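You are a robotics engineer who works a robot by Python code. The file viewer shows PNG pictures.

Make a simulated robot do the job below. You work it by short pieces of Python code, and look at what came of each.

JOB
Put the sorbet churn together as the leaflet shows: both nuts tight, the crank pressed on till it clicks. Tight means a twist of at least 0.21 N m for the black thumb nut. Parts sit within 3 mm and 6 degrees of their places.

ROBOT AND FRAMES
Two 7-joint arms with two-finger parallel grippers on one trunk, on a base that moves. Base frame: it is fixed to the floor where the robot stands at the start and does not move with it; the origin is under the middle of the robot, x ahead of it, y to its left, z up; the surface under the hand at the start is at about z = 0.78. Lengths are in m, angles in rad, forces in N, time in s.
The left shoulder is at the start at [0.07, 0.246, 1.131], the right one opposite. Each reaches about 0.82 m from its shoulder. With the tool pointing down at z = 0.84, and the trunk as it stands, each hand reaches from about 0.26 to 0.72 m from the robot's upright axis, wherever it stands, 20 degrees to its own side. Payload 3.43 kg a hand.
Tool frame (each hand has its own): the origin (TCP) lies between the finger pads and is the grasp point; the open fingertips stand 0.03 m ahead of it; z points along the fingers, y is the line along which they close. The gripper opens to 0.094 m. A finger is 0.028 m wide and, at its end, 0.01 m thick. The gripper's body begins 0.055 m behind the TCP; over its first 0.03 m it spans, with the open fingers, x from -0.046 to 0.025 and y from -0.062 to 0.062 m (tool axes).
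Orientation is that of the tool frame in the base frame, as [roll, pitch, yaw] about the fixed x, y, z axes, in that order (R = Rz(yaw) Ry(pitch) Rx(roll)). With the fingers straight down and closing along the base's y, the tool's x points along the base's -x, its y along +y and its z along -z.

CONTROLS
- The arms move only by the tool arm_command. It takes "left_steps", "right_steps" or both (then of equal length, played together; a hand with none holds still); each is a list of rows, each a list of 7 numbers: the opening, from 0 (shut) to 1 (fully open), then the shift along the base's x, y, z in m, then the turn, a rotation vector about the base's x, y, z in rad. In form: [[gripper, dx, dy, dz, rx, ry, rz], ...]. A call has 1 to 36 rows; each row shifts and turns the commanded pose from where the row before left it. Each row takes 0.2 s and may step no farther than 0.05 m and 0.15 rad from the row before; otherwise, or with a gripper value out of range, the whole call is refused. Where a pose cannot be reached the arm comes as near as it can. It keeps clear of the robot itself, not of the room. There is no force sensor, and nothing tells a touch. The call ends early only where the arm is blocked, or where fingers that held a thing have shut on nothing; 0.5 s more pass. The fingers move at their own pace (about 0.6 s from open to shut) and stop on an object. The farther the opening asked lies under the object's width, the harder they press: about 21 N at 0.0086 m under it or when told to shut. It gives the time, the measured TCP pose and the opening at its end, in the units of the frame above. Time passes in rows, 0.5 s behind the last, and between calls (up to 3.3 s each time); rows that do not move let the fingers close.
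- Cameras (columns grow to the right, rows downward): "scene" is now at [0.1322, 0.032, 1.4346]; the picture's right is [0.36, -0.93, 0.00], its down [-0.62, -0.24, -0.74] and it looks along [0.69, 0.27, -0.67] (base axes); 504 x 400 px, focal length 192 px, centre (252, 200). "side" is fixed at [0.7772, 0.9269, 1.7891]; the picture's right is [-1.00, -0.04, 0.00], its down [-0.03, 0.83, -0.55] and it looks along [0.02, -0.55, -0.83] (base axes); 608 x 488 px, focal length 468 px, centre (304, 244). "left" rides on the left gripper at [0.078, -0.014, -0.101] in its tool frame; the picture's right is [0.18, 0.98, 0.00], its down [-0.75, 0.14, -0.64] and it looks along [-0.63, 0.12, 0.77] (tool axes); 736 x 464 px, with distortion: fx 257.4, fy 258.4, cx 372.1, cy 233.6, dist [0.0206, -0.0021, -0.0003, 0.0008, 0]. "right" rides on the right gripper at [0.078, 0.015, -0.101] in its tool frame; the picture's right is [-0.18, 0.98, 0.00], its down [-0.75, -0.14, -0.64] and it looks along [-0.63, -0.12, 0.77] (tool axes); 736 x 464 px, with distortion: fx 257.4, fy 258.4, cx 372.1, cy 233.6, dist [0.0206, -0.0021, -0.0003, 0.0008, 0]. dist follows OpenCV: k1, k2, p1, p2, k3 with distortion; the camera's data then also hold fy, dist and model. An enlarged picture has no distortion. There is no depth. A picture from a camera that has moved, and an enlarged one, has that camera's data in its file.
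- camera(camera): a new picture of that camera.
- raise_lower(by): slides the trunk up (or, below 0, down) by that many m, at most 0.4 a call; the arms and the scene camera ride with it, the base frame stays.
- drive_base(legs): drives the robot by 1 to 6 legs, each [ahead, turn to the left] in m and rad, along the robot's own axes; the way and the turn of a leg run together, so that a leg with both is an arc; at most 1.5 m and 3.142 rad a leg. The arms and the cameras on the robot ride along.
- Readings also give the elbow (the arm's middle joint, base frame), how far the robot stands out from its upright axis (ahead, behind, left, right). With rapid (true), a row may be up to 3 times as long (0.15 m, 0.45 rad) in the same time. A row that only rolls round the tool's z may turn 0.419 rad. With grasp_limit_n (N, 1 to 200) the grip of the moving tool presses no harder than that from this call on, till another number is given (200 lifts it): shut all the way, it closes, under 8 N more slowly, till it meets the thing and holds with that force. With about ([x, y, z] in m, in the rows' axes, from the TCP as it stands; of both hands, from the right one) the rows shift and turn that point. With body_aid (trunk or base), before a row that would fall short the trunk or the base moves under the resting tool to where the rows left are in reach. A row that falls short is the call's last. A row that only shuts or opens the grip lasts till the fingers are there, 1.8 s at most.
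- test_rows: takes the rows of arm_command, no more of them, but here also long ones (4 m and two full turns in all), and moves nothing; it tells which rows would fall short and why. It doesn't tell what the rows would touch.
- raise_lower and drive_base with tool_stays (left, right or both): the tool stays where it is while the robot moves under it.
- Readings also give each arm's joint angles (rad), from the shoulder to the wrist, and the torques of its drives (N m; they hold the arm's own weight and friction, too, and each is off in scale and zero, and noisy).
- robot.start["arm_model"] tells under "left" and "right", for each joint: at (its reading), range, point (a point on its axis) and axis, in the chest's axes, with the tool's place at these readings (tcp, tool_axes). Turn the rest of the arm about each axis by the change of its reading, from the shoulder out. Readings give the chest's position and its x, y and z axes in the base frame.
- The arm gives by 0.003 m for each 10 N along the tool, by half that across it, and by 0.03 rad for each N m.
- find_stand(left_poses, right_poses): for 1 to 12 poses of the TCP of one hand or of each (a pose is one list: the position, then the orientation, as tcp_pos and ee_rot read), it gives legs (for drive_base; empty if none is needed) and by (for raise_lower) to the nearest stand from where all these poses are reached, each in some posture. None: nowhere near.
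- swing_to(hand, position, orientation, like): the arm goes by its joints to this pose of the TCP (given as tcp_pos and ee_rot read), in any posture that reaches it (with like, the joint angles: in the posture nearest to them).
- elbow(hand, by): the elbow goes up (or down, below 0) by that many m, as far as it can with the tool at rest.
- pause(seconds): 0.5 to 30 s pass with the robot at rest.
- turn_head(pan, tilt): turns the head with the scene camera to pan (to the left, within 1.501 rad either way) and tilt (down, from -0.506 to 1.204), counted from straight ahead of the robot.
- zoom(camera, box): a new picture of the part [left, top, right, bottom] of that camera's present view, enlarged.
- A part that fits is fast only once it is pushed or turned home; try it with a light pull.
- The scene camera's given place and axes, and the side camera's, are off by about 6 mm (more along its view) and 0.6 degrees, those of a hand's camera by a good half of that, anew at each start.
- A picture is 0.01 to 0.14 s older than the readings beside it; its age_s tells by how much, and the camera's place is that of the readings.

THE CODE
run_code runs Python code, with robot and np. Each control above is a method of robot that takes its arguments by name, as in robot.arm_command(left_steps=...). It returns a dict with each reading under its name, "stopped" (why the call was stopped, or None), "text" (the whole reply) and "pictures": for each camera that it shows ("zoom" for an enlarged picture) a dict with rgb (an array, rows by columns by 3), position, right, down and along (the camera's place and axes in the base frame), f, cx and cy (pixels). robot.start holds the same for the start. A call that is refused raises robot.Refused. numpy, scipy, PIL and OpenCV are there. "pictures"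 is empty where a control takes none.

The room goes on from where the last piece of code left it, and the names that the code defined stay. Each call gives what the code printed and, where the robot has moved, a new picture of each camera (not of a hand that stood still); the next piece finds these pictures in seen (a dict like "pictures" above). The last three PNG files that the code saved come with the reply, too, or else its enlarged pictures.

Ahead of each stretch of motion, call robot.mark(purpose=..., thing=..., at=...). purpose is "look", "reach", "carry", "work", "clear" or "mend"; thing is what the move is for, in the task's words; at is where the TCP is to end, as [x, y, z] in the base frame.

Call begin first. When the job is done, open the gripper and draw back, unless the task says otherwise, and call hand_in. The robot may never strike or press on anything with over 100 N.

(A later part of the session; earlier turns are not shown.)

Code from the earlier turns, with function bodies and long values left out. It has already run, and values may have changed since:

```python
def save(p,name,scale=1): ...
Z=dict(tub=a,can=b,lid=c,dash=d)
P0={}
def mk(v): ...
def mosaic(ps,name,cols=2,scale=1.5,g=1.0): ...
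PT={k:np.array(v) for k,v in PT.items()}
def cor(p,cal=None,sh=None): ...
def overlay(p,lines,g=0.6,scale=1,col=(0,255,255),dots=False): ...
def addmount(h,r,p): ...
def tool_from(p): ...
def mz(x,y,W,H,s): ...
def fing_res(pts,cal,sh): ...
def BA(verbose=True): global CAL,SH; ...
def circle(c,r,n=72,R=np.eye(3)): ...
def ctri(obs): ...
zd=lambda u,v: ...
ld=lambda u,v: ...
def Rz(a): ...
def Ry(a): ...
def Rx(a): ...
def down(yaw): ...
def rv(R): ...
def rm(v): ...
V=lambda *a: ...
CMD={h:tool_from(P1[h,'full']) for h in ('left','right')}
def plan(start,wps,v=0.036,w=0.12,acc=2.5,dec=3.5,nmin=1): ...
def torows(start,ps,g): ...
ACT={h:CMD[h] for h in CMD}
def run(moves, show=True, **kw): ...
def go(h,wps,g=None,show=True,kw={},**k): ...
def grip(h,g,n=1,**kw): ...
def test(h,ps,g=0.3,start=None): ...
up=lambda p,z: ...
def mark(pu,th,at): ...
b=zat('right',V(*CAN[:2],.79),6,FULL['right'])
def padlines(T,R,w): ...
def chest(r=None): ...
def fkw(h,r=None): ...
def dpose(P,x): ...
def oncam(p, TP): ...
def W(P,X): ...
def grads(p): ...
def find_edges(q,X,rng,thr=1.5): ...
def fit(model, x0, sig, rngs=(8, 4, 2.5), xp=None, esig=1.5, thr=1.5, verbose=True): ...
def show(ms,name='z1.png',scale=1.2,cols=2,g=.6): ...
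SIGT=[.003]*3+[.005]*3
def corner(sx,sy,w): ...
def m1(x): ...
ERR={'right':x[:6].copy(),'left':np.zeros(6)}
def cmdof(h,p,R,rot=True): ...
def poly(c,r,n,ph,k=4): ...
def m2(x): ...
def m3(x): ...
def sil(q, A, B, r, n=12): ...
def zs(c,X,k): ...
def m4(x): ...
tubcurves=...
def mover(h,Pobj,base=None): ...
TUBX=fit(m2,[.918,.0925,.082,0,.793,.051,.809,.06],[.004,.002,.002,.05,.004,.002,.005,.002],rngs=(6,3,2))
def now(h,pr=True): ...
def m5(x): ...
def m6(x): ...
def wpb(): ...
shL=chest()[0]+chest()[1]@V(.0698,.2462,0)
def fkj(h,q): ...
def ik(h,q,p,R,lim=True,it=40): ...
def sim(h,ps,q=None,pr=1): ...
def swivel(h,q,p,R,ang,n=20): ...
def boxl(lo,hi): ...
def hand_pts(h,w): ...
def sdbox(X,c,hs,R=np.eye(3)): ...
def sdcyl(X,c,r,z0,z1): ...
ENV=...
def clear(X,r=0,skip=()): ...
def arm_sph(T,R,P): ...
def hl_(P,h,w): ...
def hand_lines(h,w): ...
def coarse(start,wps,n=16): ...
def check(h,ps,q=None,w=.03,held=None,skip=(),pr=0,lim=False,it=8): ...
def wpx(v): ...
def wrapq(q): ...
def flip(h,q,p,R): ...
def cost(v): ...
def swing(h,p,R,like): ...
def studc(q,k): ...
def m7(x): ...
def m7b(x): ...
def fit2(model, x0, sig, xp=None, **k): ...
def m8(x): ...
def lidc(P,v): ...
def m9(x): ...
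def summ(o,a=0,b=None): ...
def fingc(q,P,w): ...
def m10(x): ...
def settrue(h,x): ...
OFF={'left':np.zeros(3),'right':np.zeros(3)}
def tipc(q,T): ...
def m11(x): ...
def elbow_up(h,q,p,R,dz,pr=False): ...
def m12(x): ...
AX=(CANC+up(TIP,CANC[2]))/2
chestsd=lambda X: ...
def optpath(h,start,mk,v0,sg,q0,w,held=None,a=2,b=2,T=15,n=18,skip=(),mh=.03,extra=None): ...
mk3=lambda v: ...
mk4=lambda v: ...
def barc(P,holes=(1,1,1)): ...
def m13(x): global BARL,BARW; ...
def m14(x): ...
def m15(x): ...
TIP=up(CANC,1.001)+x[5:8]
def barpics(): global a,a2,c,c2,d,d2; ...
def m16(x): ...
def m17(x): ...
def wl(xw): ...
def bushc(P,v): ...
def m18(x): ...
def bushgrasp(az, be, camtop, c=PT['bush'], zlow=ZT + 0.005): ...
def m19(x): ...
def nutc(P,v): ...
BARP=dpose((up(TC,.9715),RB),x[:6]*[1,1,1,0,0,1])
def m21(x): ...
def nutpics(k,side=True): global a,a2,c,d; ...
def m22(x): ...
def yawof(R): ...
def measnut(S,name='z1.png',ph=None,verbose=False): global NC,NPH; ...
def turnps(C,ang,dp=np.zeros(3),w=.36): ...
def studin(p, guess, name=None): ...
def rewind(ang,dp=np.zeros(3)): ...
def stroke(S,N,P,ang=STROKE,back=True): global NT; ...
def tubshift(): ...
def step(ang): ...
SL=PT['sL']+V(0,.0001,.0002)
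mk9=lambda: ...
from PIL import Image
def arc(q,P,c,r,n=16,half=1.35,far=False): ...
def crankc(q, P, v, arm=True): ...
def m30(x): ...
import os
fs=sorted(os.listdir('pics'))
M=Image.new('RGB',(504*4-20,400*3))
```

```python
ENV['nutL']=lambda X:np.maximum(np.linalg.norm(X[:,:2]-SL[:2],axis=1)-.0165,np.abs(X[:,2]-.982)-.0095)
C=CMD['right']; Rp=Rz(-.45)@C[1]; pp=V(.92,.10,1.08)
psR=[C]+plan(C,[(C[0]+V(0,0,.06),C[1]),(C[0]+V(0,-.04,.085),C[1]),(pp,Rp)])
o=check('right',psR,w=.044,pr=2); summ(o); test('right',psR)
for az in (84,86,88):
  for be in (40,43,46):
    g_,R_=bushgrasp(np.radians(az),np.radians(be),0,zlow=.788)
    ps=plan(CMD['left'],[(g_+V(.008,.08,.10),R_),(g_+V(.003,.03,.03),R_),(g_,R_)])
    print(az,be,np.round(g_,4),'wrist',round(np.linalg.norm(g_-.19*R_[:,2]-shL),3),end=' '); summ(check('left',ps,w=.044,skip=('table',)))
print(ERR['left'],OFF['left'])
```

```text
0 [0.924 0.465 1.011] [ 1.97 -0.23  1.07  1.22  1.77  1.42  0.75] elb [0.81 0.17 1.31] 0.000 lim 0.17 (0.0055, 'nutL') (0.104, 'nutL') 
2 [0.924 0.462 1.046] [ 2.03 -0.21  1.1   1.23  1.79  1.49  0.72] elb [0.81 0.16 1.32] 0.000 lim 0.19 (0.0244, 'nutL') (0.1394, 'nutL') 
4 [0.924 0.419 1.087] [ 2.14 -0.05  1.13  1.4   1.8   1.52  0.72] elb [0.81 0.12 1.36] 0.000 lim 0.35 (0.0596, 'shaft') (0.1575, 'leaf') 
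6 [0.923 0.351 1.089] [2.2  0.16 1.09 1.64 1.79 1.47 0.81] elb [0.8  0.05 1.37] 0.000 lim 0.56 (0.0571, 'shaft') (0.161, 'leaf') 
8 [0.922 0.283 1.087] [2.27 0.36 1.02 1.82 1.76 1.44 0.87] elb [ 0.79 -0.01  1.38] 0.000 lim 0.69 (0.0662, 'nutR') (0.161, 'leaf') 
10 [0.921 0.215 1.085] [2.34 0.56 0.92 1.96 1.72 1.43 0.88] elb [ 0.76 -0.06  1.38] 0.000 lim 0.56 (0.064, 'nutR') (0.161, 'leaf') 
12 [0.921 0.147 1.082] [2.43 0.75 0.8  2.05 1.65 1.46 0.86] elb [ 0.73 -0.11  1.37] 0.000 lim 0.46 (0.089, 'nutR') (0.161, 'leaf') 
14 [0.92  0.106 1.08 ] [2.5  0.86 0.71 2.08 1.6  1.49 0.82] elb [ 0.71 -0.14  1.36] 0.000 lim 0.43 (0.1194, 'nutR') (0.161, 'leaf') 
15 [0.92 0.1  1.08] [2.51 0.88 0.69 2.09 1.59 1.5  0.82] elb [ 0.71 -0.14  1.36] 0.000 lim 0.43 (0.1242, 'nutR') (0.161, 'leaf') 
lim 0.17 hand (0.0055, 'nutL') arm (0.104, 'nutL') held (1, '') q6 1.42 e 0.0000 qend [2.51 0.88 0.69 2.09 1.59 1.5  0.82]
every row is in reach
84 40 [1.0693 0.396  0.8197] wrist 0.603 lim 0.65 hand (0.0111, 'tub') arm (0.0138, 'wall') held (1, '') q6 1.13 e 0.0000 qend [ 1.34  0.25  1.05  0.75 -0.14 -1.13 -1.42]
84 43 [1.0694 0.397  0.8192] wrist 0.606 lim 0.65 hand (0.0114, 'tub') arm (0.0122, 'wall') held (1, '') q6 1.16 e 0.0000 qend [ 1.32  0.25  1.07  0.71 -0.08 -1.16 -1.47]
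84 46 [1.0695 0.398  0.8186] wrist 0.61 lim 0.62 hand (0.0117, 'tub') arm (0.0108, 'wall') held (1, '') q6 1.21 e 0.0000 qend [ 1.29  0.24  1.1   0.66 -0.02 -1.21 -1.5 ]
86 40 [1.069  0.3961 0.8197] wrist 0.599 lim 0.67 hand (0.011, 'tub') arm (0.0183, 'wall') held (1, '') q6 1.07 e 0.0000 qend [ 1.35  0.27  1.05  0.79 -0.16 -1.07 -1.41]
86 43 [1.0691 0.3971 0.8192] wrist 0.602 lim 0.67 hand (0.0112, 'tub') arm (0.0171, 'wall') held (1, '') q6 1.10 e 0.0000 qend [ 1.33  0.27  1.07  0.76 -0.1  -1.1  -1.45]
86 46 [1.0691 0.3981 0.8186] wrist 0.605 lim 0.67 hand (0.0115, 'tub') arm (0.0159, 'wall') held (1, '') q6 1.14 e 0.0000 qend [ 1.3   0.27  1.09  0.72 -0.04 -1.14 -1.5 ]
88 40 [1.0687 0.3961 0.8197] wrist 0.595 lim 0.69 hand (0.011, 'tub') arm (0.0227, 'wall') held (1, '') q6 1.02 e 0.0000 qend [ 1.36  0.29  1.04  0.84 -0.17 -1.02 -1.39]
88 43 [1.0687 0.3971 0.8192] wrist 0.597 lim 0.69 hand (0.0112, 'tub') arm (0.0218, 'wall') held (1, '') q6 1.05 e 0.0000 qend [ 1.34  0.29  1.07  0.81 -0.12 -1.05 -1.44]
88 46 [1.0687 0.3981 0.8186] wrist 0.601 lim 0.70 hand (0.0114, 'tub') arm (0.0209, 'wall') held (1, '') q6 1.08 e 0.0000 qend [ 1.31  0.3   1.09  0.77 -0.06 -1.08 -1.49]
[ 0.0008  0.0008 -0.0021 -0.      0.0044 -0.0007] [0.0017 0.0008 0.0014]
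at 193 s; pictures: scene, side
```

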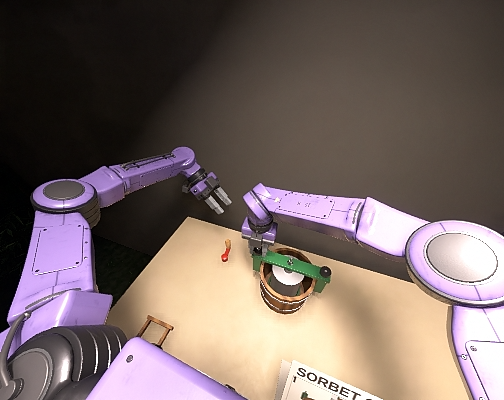

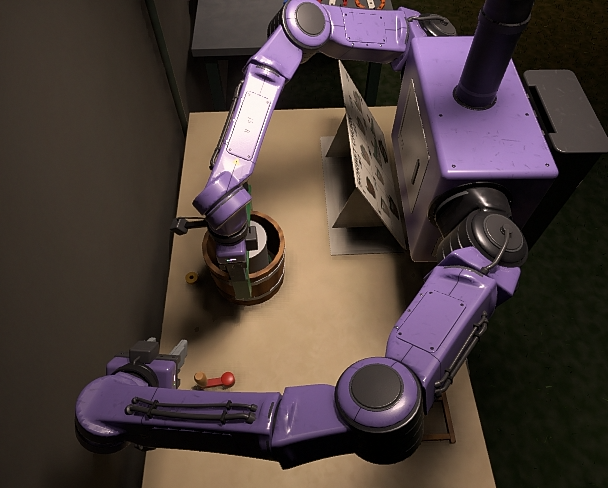

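```python
mark('clear','second black thumb nut',pp)
r=run({'right':(psR,.5)})
a=zs('right',TIP-V(0,0,.015),6); a2=zs('right',TIP-V(0,0,.03),1.6); c=zs('scene',TIP,7); d=zs('side',TIP,7)
def m31(x):
    P=dpose(ACT['right'],x); TP={'right':P}; T=TIP+x[6:9]; q=oncam(a,TP); q2=oncam(a2,TP)
    return [(q,t) for t in barc(BARP,(0,1,0))]+tipc(q,T)+[(q2,t) for t in tubcurves(TUBX)[:2]+barc(BARP,(0,1,0))+[circle(up(AX,.9337),.052)]]+tipc(cor(c),T)+tipc(cor(d),T)
x=fit(m31,np.zeros(9),SIGT+[.002]*3,rngs=(14,8,4,2)); show(m31(x),'z1.png',scale=1.2); PR_=settrue('right',x); print(TIP+x[6:9])
```

```text
right n 16 t 197.2 at [0.9222 0.1017 1.0796] err mm [ 2.2  1.7 -0.4] rot [ 0.001  0.001 -0.008] w 0.0475
   q [2.522 0.864 0.677 2.079 1.613 1.482 0.819] tq [ 9.64 -4.85  5.84 -3.41  0.18 -0.05  0.02] elbow [ 0.7103 -0.1416  1.361 ] chest 1.2104
x(e-3) [ 0.6 -0.6 -0.6 -0.6 -3.6 -1.  -0.2  0.2  0.1] 
  sd [0.32 0.39 0.63 2.01 1.63 1.   0.07 0.14 0.15]
   right:11/25~0.4 right:16/25~0.6 right:19/25~0.2 right:0/6~0.0 right:0/6~0.0 right:10/17~0.3 right:6/6~0.8 right:6/6~1.6 right:6/6~0.4 right:5/6~0.4 right:68/80~0.2 right:61/80~0.3 right:15/25~0.5 right:21/25~1.0 right:23/25~0.0 right:6/6~0.5 right:1/6~1.6 right:50/73~0.5 scene:14/17~0.5 scene:0/6~0.0 scene:1/6~0.5 scene:5/6~0.0 scene:4/6~0.3 side:17/17~0.5 side:6/6~0.4 side:4/6~1.3 side:6/6~0.2 side:6/6~0.2
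[0.933  0.3602 1.0006]
at 197 s; pictures: scene, right, side, z1.png
```

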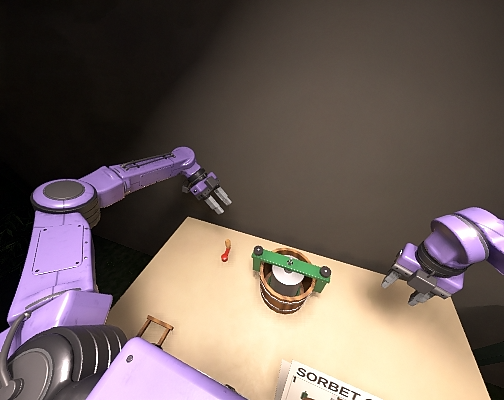

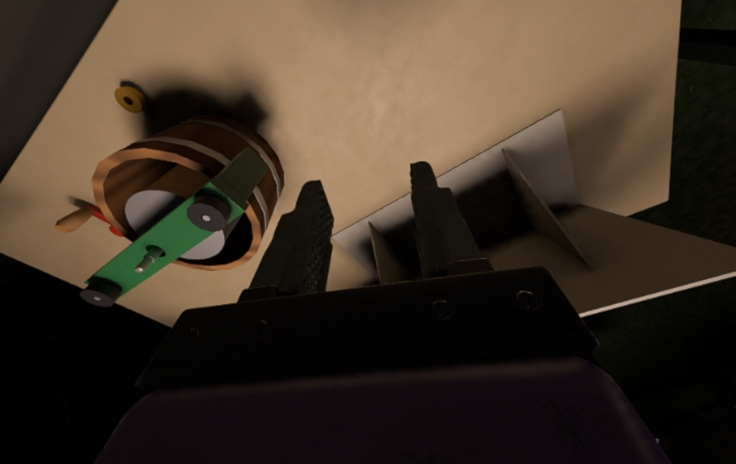

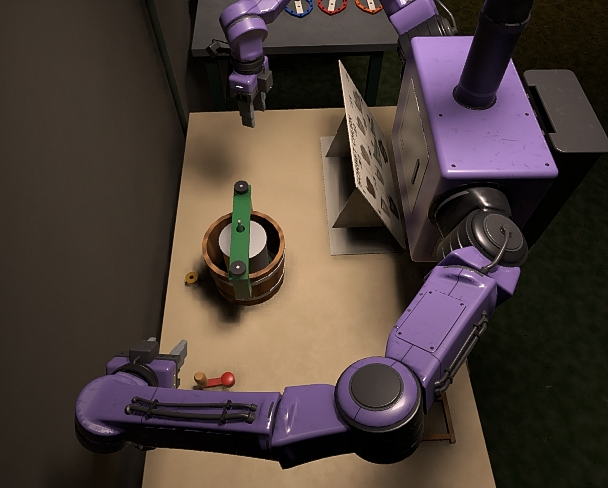

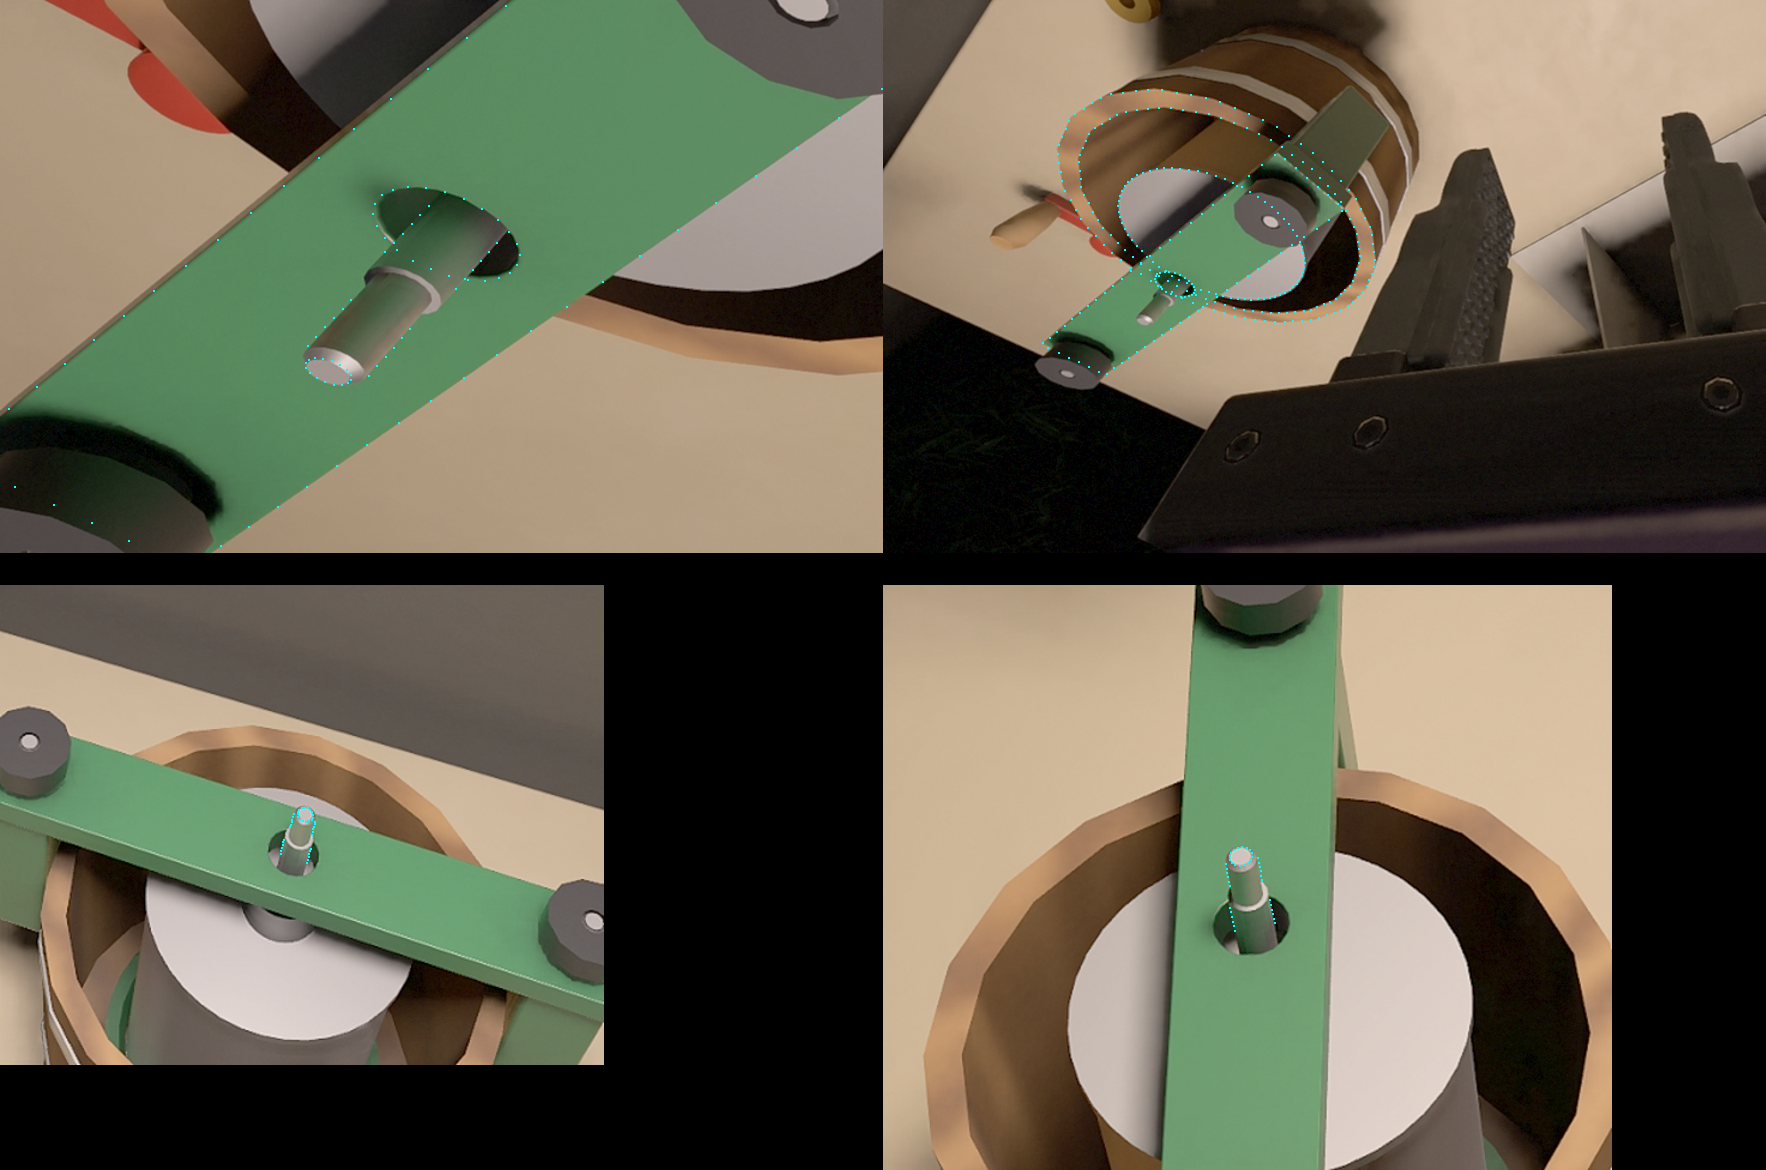

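```python
TIP=TIP+x[6:9]
gB,RBu=bushgrasp(np.radians(88),np.radians(43),0,zlow=.788)
hv=gB+V(.001,.016,.022)
ps=plan(CMD['left'],[(gB+V(.008,.10,.12),RBu),(gB+V(.004,.04,.045),RBu),(hv,RBu)])
o=check('left',ps,w=.044,pr=2); summ(o); test('left',ps)
mark('reach','yellow bush',gB)
r=run({'left':(ps,.47)})
B0=PT['bush'].copy()
def bushpics(X,k=3):
    global a,a2,b,c,d
    a=zs('left',X,k); a2=zs('left',X,1.05); b=zs('right',X,6); c=zs('scene',X,8); d=zs('side',X,8)
bushpics(B0+V(0,.005,.005)); mosaic([a,a2,b,d],'z1.png',scale=1.2,g=.55)
```

```text
0 [1.023 0.651 1.034] [ 1.86  0.98  0.99  1.22 -0.05 -1.6  -1.22] elb [0.7  0.79 1.25] 0.000 lim 1.10 (0.071, 'wall') (0.0568, 'wall') 
2 [1.04  0.603 1.004] [ 1.79  0.88  1.    1.22 -0.08 -1.45 -1.26] elb [0.72 0.77 1.24] 0.000 lim 1.18 (0.0584, 'wall') (0.0442, 'wall') 
4 [1.057 0.547 0.967] [ 1.69  0.74  1.02  1.17 -0.09 -1.32 -1.3 ] elb [0.75 0.74 1.22] 0.000 lim 1.14 (0.0451, 'wall') (0.0309, 'wall') 
6 [1.072 0.492 0.926] [ 1.59  0.59  1.04  1.07 -0.1  -1.21 -1.33] elb [0.78 0.7  1.2 ] 0.000 lim 0.99 (0.0349, 'wall') (0.0208, 'wall') 
8 [1.073 0.446 0.876] [ 1.48  0.45  1.05  0.97 -0.11 -1.11 -1.38] elb [0.8  0.67 1.17] 0.000 lim 0.86 (0.03, 'tub') (0.023, 'wall') 
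10 [1.07  0.417 0.845] [ 1.41  0.37  1.05  0.9  -0.12 -1.06 -1.41] elb [0.8  0.65 1.15] 0.000 lim 0.77 (0.0168, 'tub') (0.028, 'wall') 
11 [1.07  0.413 0.841] [ 1.4   0.36  1.06  0.89 -0.12 -1.06 -1.42] elb [0.8  0.64 1.15] 0.000 lim 0.76 (0.0151, 'tub') (0.0289, 'wall') 
lim 0.76 hand (0.0151, 'tub') arm (0.0196, 'wall') held (1, '') q6 1.06 e 0.0000 qend [ 1.4   0.36  1.06  0.89 -0.12 -1.06 -1.42]
every row is in reach
left n 12 t 200.1 at [1.0693 0.4132 0.8419] err mm [-0.4  0.1  0.7] rot [-0.002  0.002  0.002] w 0.0437
   q [ 1.401  0.368  1.054  0.908 -0.12  -1.054 -1.417] tq [17.44 -0.1   6.75 -1.33  0.48  0.01 -0.1 ] elbow [0.8003 0.6473 1.1483] chest 1.2104
at 200 s; pictures: scene, left, side, z1.png
```

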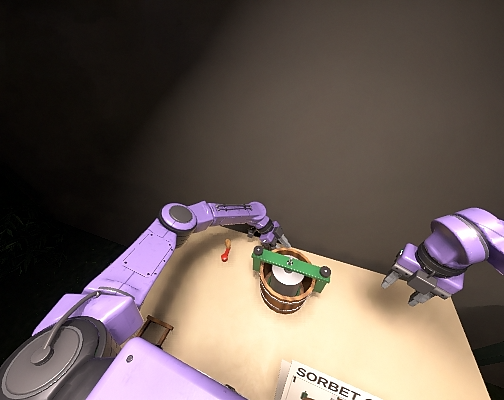

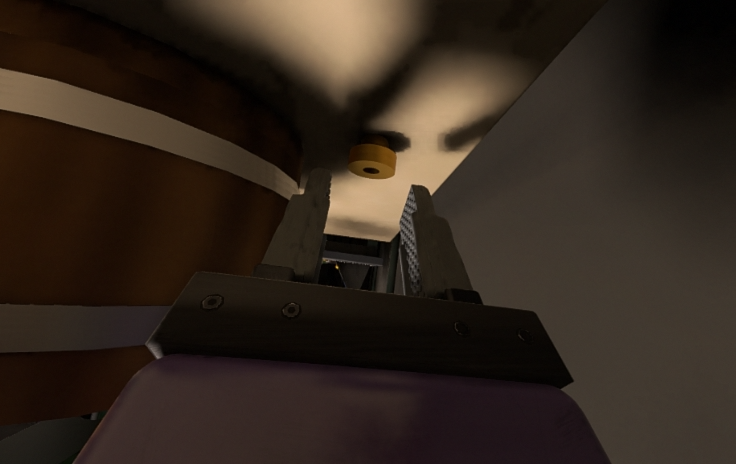

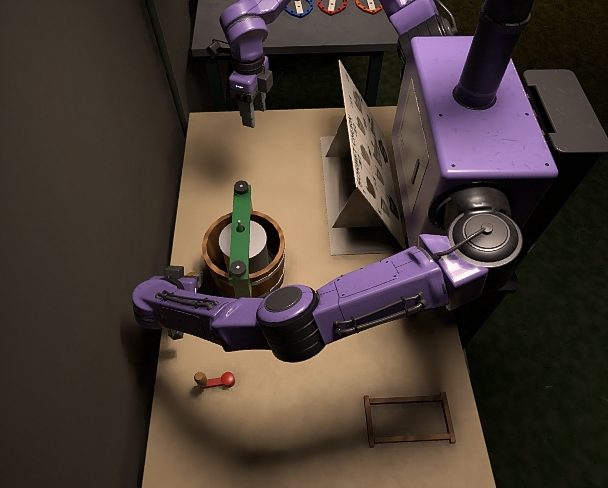

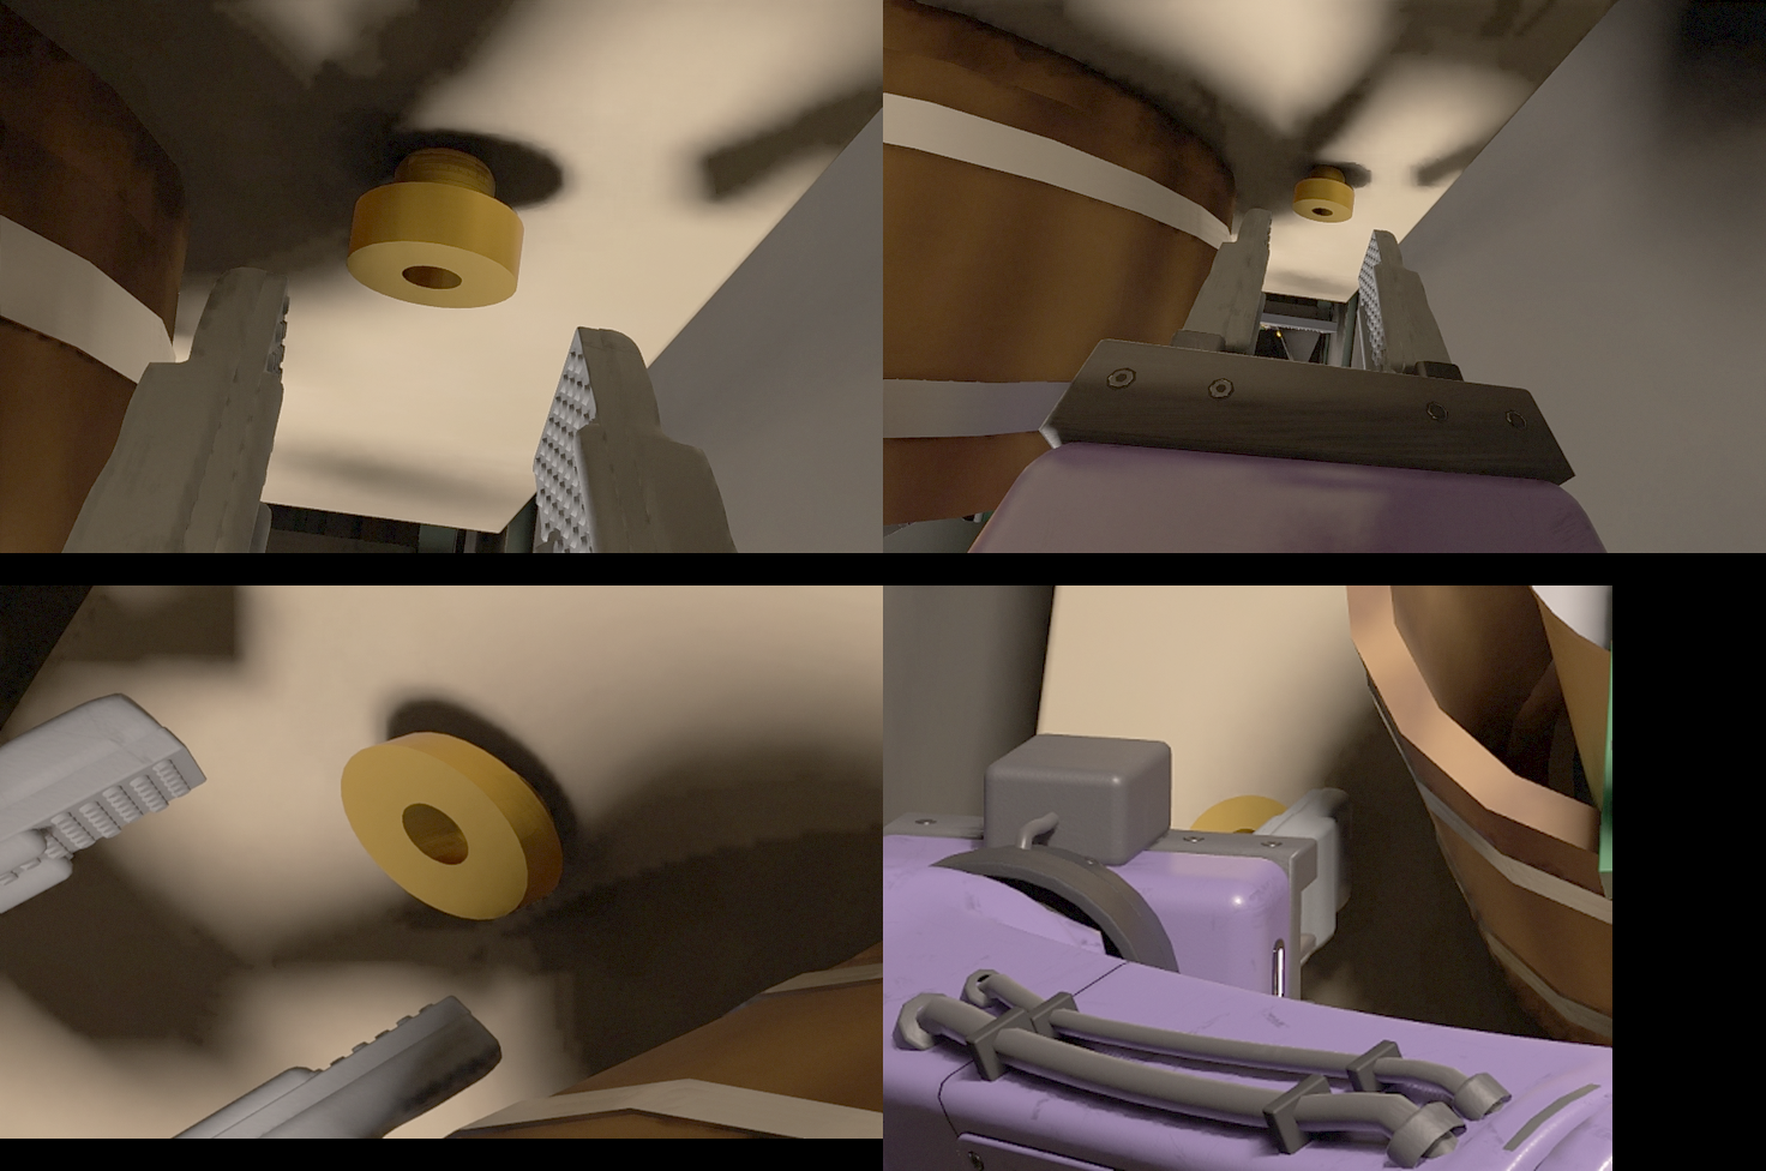

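```python
def bush2(q,P,v,spig=True):
    o=[(q,W(P,circle([0,0,0],v[0],24))),(q,W(P,circle([0,0,0],v[1],40))),(q,arc(q,P,[0,0,-v[2]],v[1],20))]
    if spig: o+=sil(q,W(P,[0,0,-.002])[0],W(P,[0,0,-.008])[0],v[1],4)+[(q,arc(q,P,[0,0,-v[4]],v[3]-.0008,10,1.0))]+sil(q,W(P,[0,0,-.017])[0],W(P,[0,0,-.020])[0],v[3],4)
    return o
BV0=np.array([.0053,.015,.010,.0092,.022])
def m32(x):
    P=dpose(ACT['left'],x); TP={'left':P,'right':PR_}; Pb=(B0+x[6:9],np.eye(3)); v=BV0+x[9:14]
    return bush2(oncam(a,TP),Pb,v)+bush2(oncam(b,TP),Pb,v,False)+bush2(cor(P0['side','bush']),Pb,v,False)+fingc(oncam(b,TP),P,.0437)[::2]
x=fit(m32,np.zeros(14),SIGT+[.001]*3+[.0005,.0003,.001,.001,.002],rngs=(25,14,8,4,2)); show(m32(x),'z1.png',scale=1.2)
P=dpose(ACT['left'],x); Bw=B0+x[6:9]; BV=BV0+x[9:14]; print(Bw,BV,'true-cmd',np.round(1e3*(P[0]-CMD['left'][0]),1),'rot',rv(P[1]@CMD['left'][1].T))
```

```text
x(e-3) [ 0.7  1.8 -1.6 -1.9  0.4 -0.5  1.2 -0.6 -1.3 -0.  -0.   0.1 -0.3  1.2] 
  sd [0.23 0.22 0.18 3.62 3.8  4.97 0.06 0.1  0.13 0.06 0.04 0.1  0.19 0.22]
   left:25/25~0.0 left:38/41~0.2 left:19/20~0.2 left:4/4~0.4 left:4/4~0.3 left:5/10~0.3 left:2/4~0.1 left:1/4~0.1 right:25/25~0.1 right:41/41~0.2 right:20/20~0.4 side:14/25~0.8 side:22/41~0.7 side:14/20~0.9 right:5/6~0.1 right:0/6~0.0
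[1.0695 0.3862 0.7989] [0.0053 0.015  0.0101 0.0089 0.0232] true-cmd [ 0.3  1.9 -0.9] rot [-0.004   0.0023  0.0013]
at 200 s; pictures: z1.png
```

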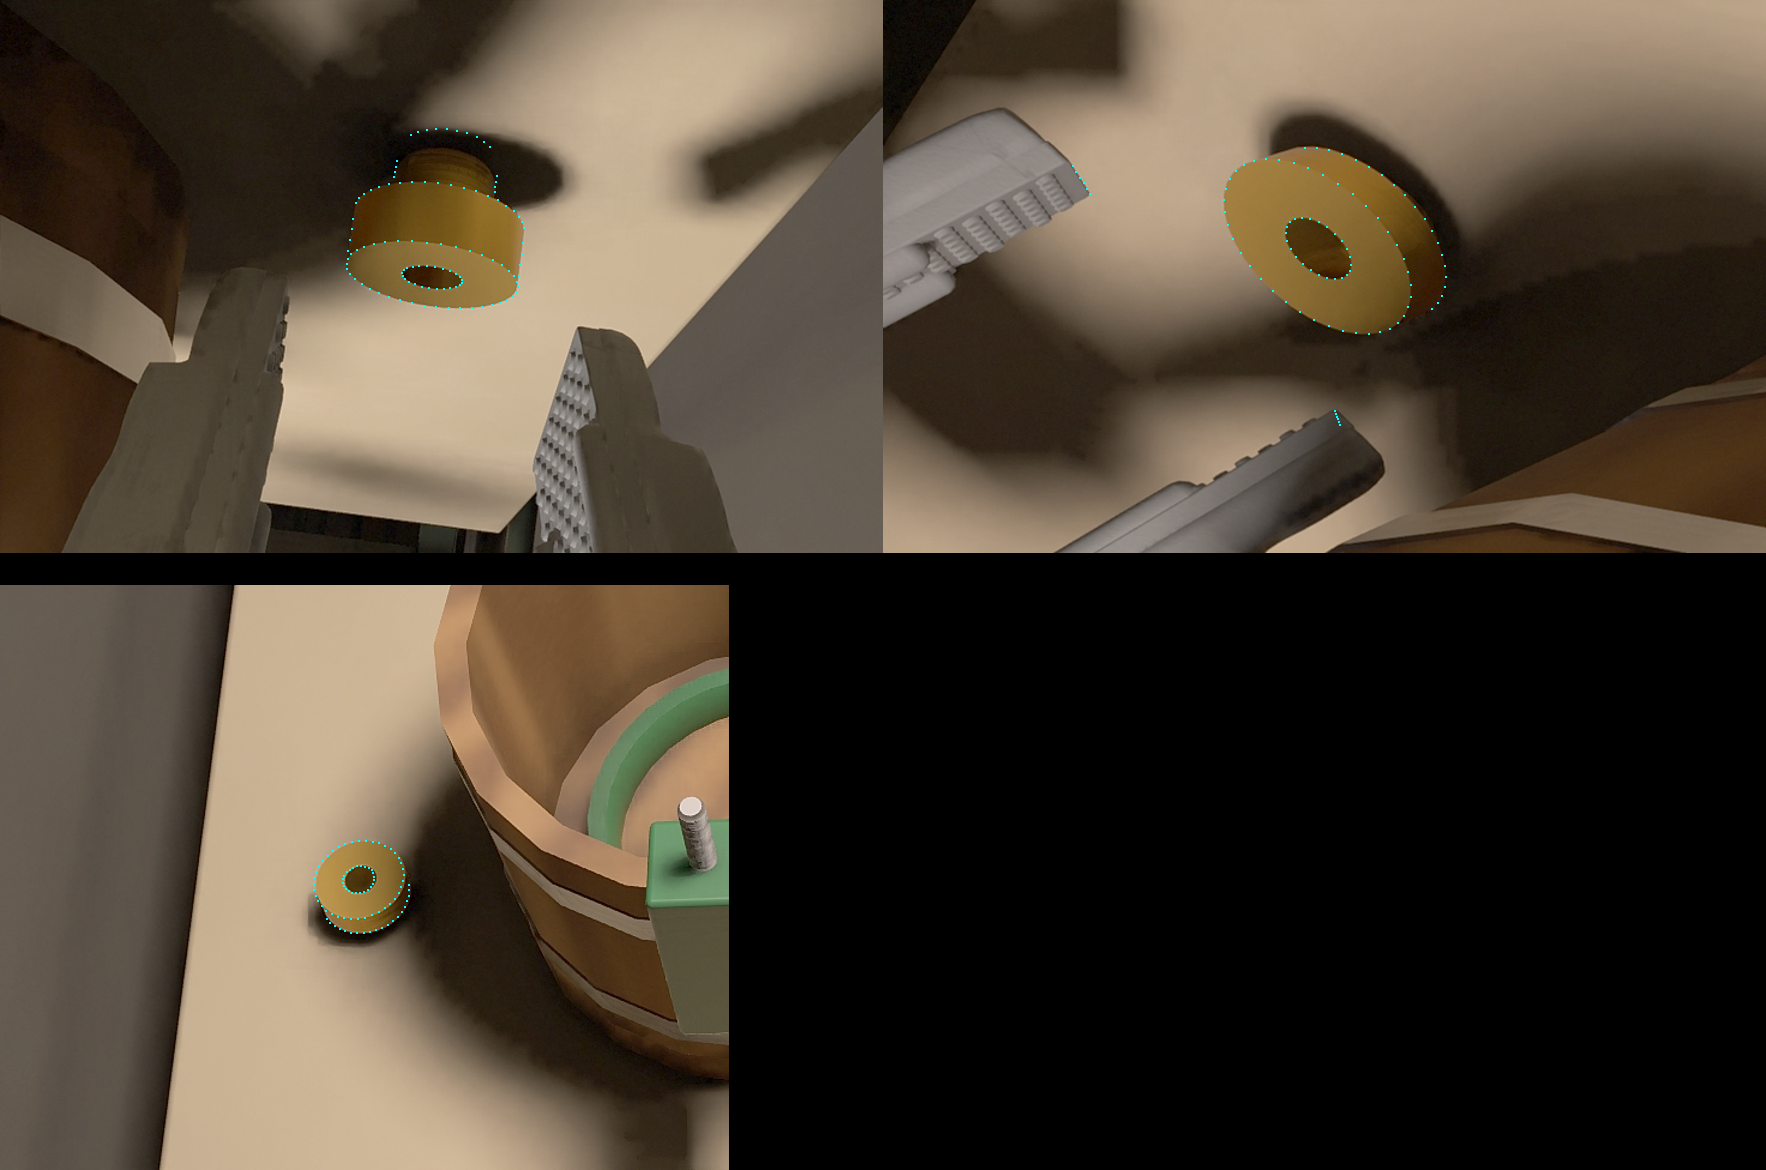

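```python
BV=np.array([.0053,.015,.010,.009,.020])
P=settrue('left',x)
gT,_=bushgrasp(np.radians(88),np.radians(43),0,c=Bw,zlow=Bw[2]-.0112)
ps=plan(CMD['left'],[(gT-OFF['left'],RBu)],v=.02); summ(check('left',ps,w=.044))
r=run({'left':(ps,.47)})
def measbush(Bg,name='z1.png',env=False,w=None,tilt=.02,sb=.003,rngs=(20,12,7,4,2),x0=None):
    bushpics(Bg-V(0,0,.006))
    def m(x):
        P=dpose(ACT['left'],x); TP={'left':P,'right':PR_}; Pb=dpose((Bg,np.eye(3)),x[6:12])
        o=bush2(oncam(a,TP),Pb,BV)+bush2(oncam(b,TP),Pb,BV,False)
        if env:
            q2=oncam(a2,TP); o+=bush2(cor(c),Pb,BV,False)+[(q2,t) for t in tubcurves(TUBX)[:2]+barc(BARP,(0,0,0))]+[(oncam(a,TP),t) for t in barc(BARP,(0,1 if env==1 else 0,0))]
        return o
    x=fit(m,np.r_[ERR['left'][:3],np.zeros(9)] if x0 is None else x0,SIGT+[sb]*3+[tilt,tilt,1e-4],rngs=rngs,xp=np.zeros(12)); show(m(x),name,scale=1.2)
    P=dpose(ACT['left'],x); Pb=dpose((Bg,np.eye(3)),x[6:12]); cn=W(P,[.014,0,.0296])[0]
    print('bush',np.round(Pb[0],4),'tilt',np.round(x[9:11],3),'corner-bush',np.round(1e3*(cn-Pb[0]),1),'in tool',np.round(1e3*(Pb[0]-P[0])@P[1],1),'true-cmd',np.round(1e3*(P[0]-CMD['left'][0]),1))
    return x,Pb,P
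x,Pb,P=measbush(Bw,tilt=.002,sb=.0005)
```

```text
lim 0.69 hand (0.0079, 'table') arm (0.0292, 'wall') held (1, '') q6 1.05 e 0.0000 qend [ 1.34  0.29  1.06  0.8  -0.11 -1.05 -1.44]
left n 4 t 201.3 at [1.0706 0.3955 0.8185] err mm [ 1.   0.9 -1.3] rot [-0.003  0.001  0.002] w 0.0437
   q [ 1.337  0.284  1.065  0.796 -0.106 -1.058 -1.44 ] tq [17.43 -0.36  6.33 -1.29  0.54 -0.05 -0.11] elbow [0.8032 0.6245 1.1332] chest 1.2104
x(e-3) [ 1.5  1.5 -0.   0.5  1.4  0.   0.  -0.1  0.1 -0.1 -0.3  0. ] 
  sd [0.15 0.52 0.39 3.48 3.49 5.   0.09 0.3  0.36 1.87 1.88 0.1 ]
   left:23/25~0.2 left:39/41~0.0 left:20/20~0.5 left:4/4~0.0 left:4/4~0.1 left:9/10~0.8 left:2/4~0.0 left:2/4~0.2 right:25/25~0.2 right:39/41~0.2 right:20/20~0.5
bush [1.0695 0.386  0.799 ] tilt [-0. -0.] corner-bush [  2.1   1.  -11.7] in tool [ 5.2 -2.1 21.8] true-cmd [ 2.5  2.4 -1.3]
at 201 s; pictures: scene, left, side, z1.png
```

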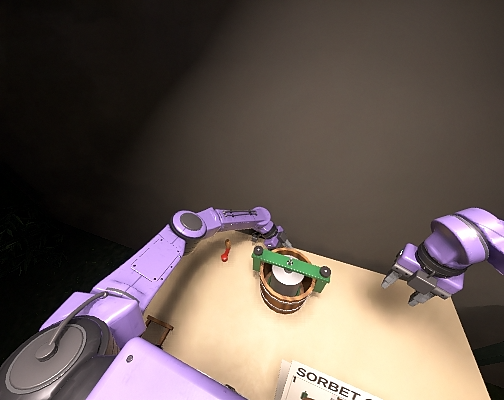

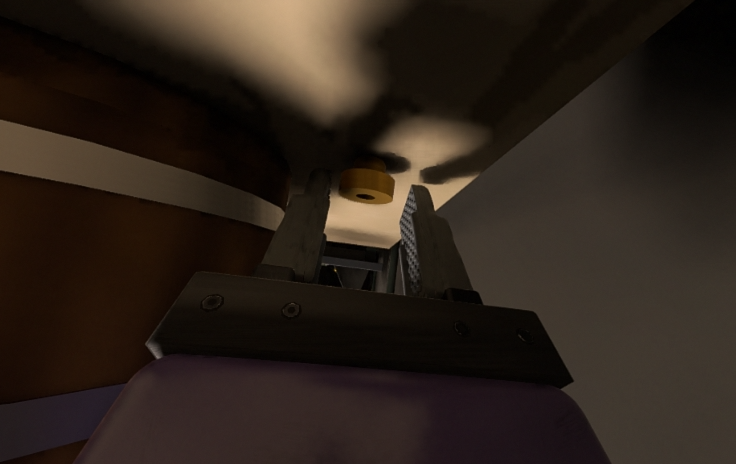

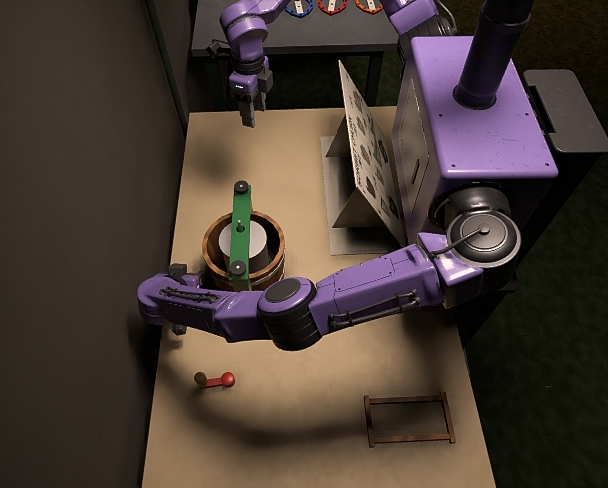

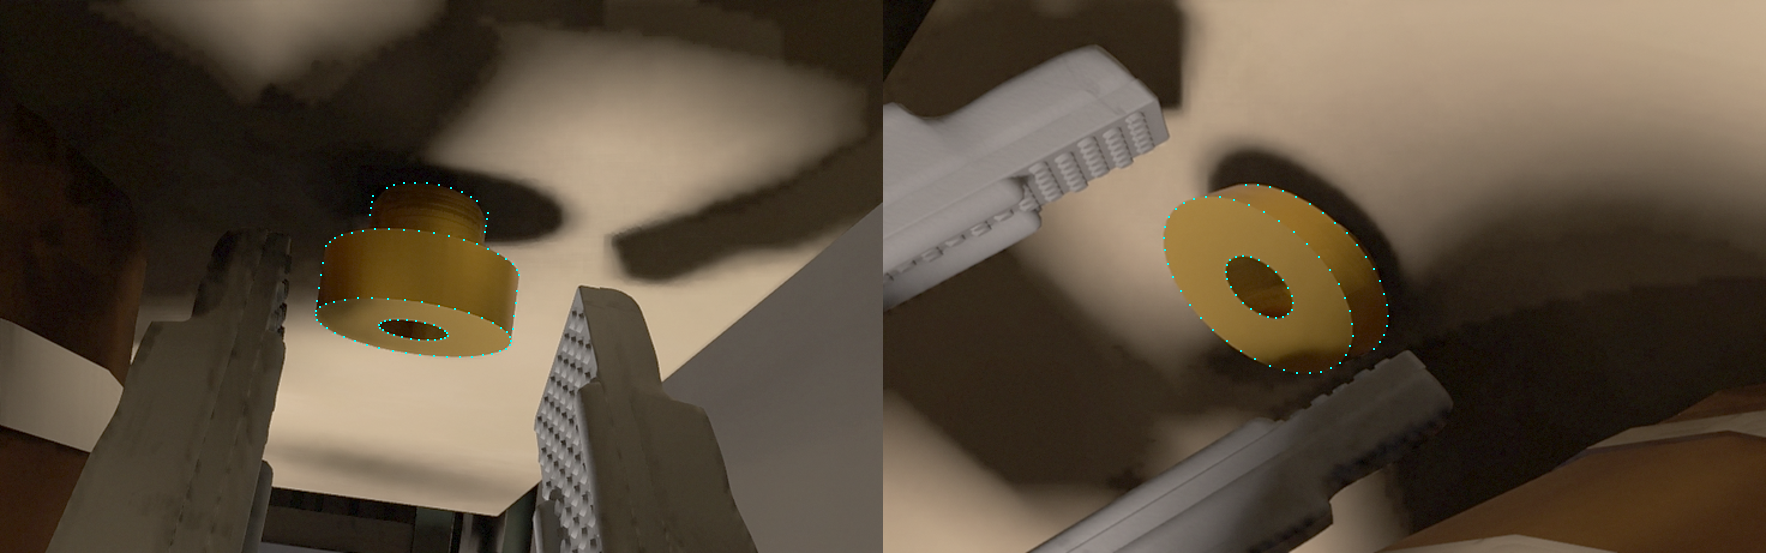

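```python
P=settrue('left',x); C=CMD['left']; C1=(C[0]+V(-.0016,-.0006,-.0006),C[1])
r=run({'left':([C1,C1,C1],[.47,0.0,0.0])})
x,Pb,P=measbush(Bw,tilt=.05,sb=.001)
```

```text
left n 3 t 202.1 at [1.0686 0.3944 0.8201] err mm [0.6 0.4 0.9] rot [-0.003  0.003  0.001] w 0.0285
   q [ 1.339  0.288  1.061  0.81  -0.11  -1.047 -1.44 ] tq [17.83  0.33  5.91 -0.79  0.43 -0.01 -0.09] elbow [0.8028 0.6212 1.1315] chest 1.2104
x(e-3) [ 1.7  1.1 -2.   0.1 -0.   0.1  0.5 -0.6  0.3 -0.5  1.1 -0. ] 
  sd [0.21 0.73 0.68 4.45 4.64 5.   0.16 0.55 0.65 5.35 5.87 0.1 ]
   left:23/25~0.2 left:33/41~0.1 left:19/20~0.4 left:4/4~0.2 left:1/4~0.5 left:8/10~1.2 left:2/4~0.1 left:3/4~0.0 right:24/25~0.2 right:29/41~0.2 right:17/20~0.5
bush [1.07   0.3856 0.7992] tilt [-0.     0.001] corner-bush [ -0.1  -0.1 -12.3] in tool [ 5.7  0.1 20.6] true-cmd [ 2.3  1.5 -1.1]
at 202 s; pictures: scene, left, side, z1.png
```

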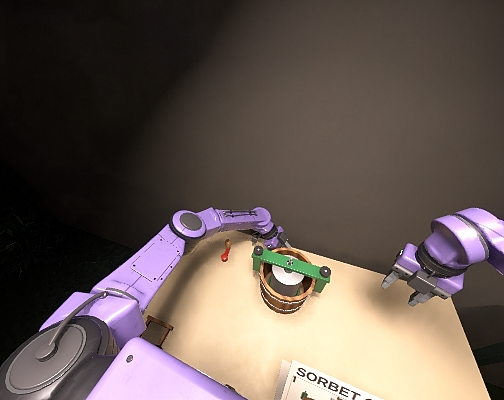

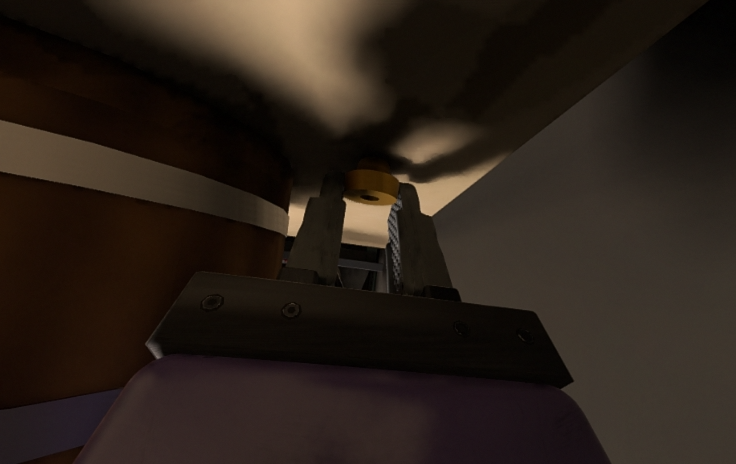

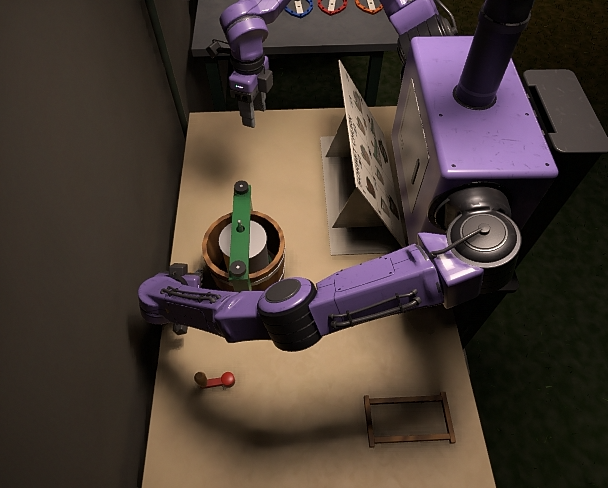

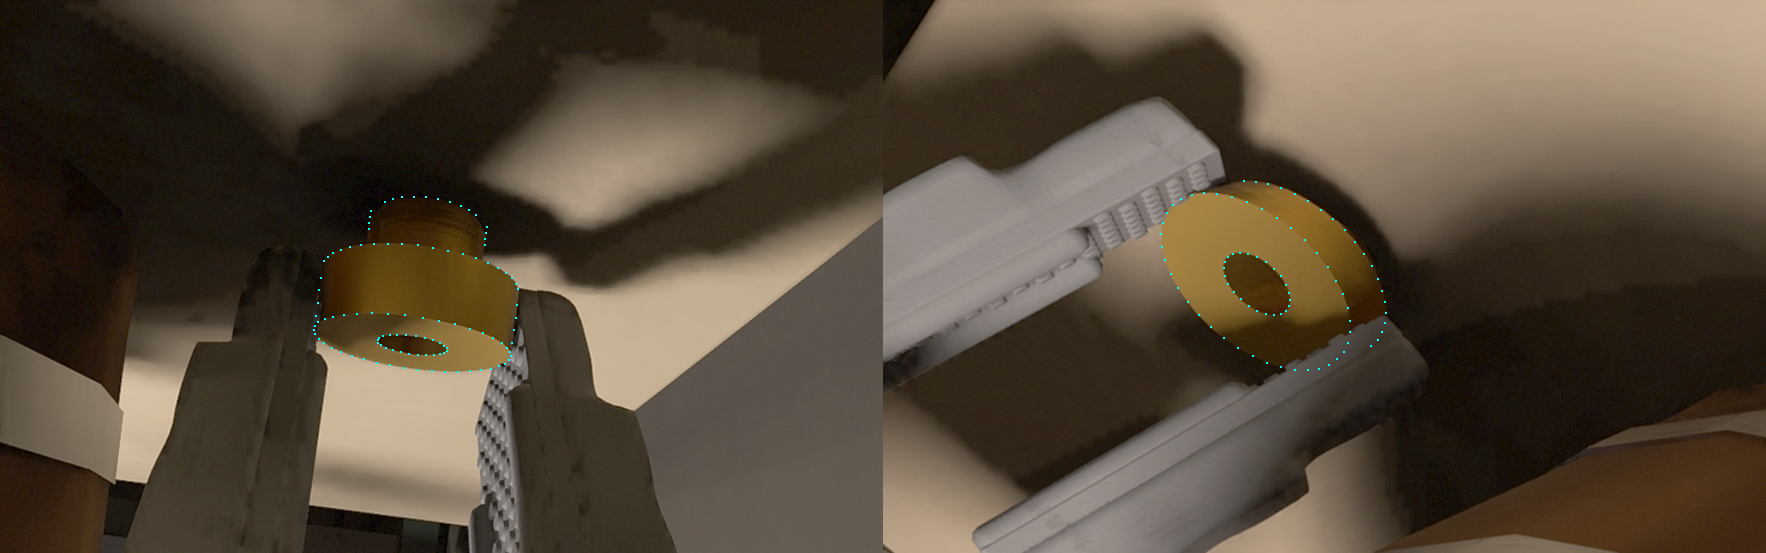

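```python
P=settrue('left',x); BT=(Pb[0]-P[0])@P[1]; mv=mover('left',(Pb[0],np.eye(3)))
BPT=(np.vstack([circle(Pb[0],.015,12),circle(Pb[0]-V(0,0,.02),.009,8)])-P[0])@P[1]
Bs=Pb[0].copy()
def carry(da):
    Rr=Rz(da)
    return plan(CMD['left'],[mv(Bs+V(.002,.003,.07)),mv(Bs+V(-.002,.0,.25),Rz(da*.3)),mv(TIP+V(.01,0,.065),Rr),mv(TIP+V(0,0,.029),Rr)]), [mv(up(TIP,z),Rr) for z in (1.01,.995,.9855)]
for da in (0,.2,.35,.5,.65):
    p1,p2=carry(da); o=check('left',p1+p2,w=.03,held=BPT,skip=('table',)); print(da,len(p1)); summ(o,0,len(p1))
    o=check('left',p2,q=o[len(p1)]['q'],w=.045,skip=('bar','shaft')); summ(o)
```

```text
0 14
lim 0.59 hand (0.0104, 'tub') arm (0.0309, 'wall') held (0.0087, 'shaft') q6 0.76 e 0.0000 qend [ 2.01  0.69  0.86  1.91 -0.38 -0.68 -1.02]
lim 0.59 hand (0.0187, 'nutL') arm (0.0654, 'nutL') held (1, '') q6 0.68 e 0.0000 qend [ 2.01  0.69  0.86  1.91 -0.38 -0.68 -1.02]
0.2 14
lim 0.48 hand (0.0103, 'tub') arm (0.0315, 'wall') held (0.0087, 'shaft') q6 0.52 e 0.0000 qend [ 2.13  0.67  0.74  2.02 -0.48 -0.43 -0.87]
lim 0.48 hand (0.0187, 'nutL') arm (0.0654, 'nutL') held (1, '') q6 0.43 e 0.0000 qend [ 2.13  0.67  0.74  2.02 -0.48 -0.43 -0.87]
0.35 14
lim 0.40 hand (0.0102, 'tub') arm (0.0317, 'wall') held (0.0087, 'shaft') q6 0.33 e 0.0000 qend [ 2.23  0.6   0.63  2.09 -0.53 -0.23 -0.75]
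lim 0.41 hand (0.0226, 'can') arm (0.0654, 'nutL') held (1, '') q6 0.23 e 0.0000 qend [ 2.23  0.6   0.63  2.09 -0.53 -0.23 -0.75]
0.5 14
lim 0.33 hand (0.0102, 'tub') arm (0.0318, 'wall') held (0.0087, 'shaft') q6 0.14 e 0.0000 qend [ 2.34  0.48  0.53  2.16 -0.54 -0.02 -0.64]
lim 0.34 hand (0.0225, 'can') arm (0.0654, 'nutL') held (1, '') q6 0.02 e 0.0000 qend [ 2.34  0.48  0.53  2.16 -0.54 -0.02 -0.64]
0.65 14
lim 0.28 hand (0.0101, 'tub') arm (0.0318, 'wall') held (0.0087, 'shaft') q6 0.01 e 0.0000 qend [ 2.43  0.33  0.46  2.21 -0.49  0.17 -0.54]
lim 0.29 hand (0.0225, 'can') arm (0.0654, 'nutL') held (1, '') q6 0.09 e 0.0000 qend [ 2.43  0.33  0.46  2.21 -0.49  0.17 -0.54]
at 202 s; pictures: none, as the robot has not moved
```

```python
p1,p2=carry(0); test('left',p1+p2)
mark('carry','yellow bush onto the shaft and into the bar',p2[-1][0])
r=run({'left':(p1,0.0)})
Bg=W(dpose(ACT['left'],np.r_[ERR['left'][:3],0,0,0]),BT)[0]
x,Pb,P=measbush(Bg,env=1,tilt=.03); print('bush-tip',np.round(1e3*(Pb[0]-TIP),1))
```

```text
every row is in reach
left n 14 t 205.4 at [0.9325 0.3711 1.0494] err mm [ 1.4  2.5 -0.2] rot [-0.004  0.002  0.002] w 0.0285
   q [ 2.091  0.728  0.902  1.922 -0.356 -0.777 -0.922] tq [13.13 -1.44  8.91 -1.3   0.36  0.32 -0.1 ] elbow [0.7346 0.7351 1.3064] chest 1.2102
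x(e-3) [ 1.3  0.4 -1.4  3.5  3.9 -4.6 -0.6 -0.1  0.7 -0.2  2.6 -0. ] 
  sd [0.1  0.43 0.18 2.08 1.31 1.78 0.06 0.17 0.09 3.09 4.28 0.1 ]
   left:23/25~0.3 left:32/41~0.2 left:16/20~0.2 left:4/4~0.6 left:3/4~0.1 left:8/10~1.2 left:1/4~0.3 left:2/4~0.1 right:25/25~0.2 right:25/41~0.3 right:16/20~0.1 scene:5/25~0.4 scene:16/41~0.5 scene:0/20~0.0 left:35/80~0.3 left:33/80~0.2 left:13/25~0.2 left:14/25~0.0 left:0/6~0.0 left:0/6~0.0 left:8/25~0.7 left:12/25~0.5 left:10/25~0.2 left:0/6~0.0 left:0/6~0.0
bush [0.9333 0.3622 1.0292] tilt [-0.     0.003] corner-bush [ -0.2  -0.6 -12.4] in tool [ 5.9  0.1 20.1] true-cmd [ 2.7  2.9 -1.6]
bush-tip [ 0.3  2.  28.6]
at 205 s; pictures: scene, left, side, z1.png
```

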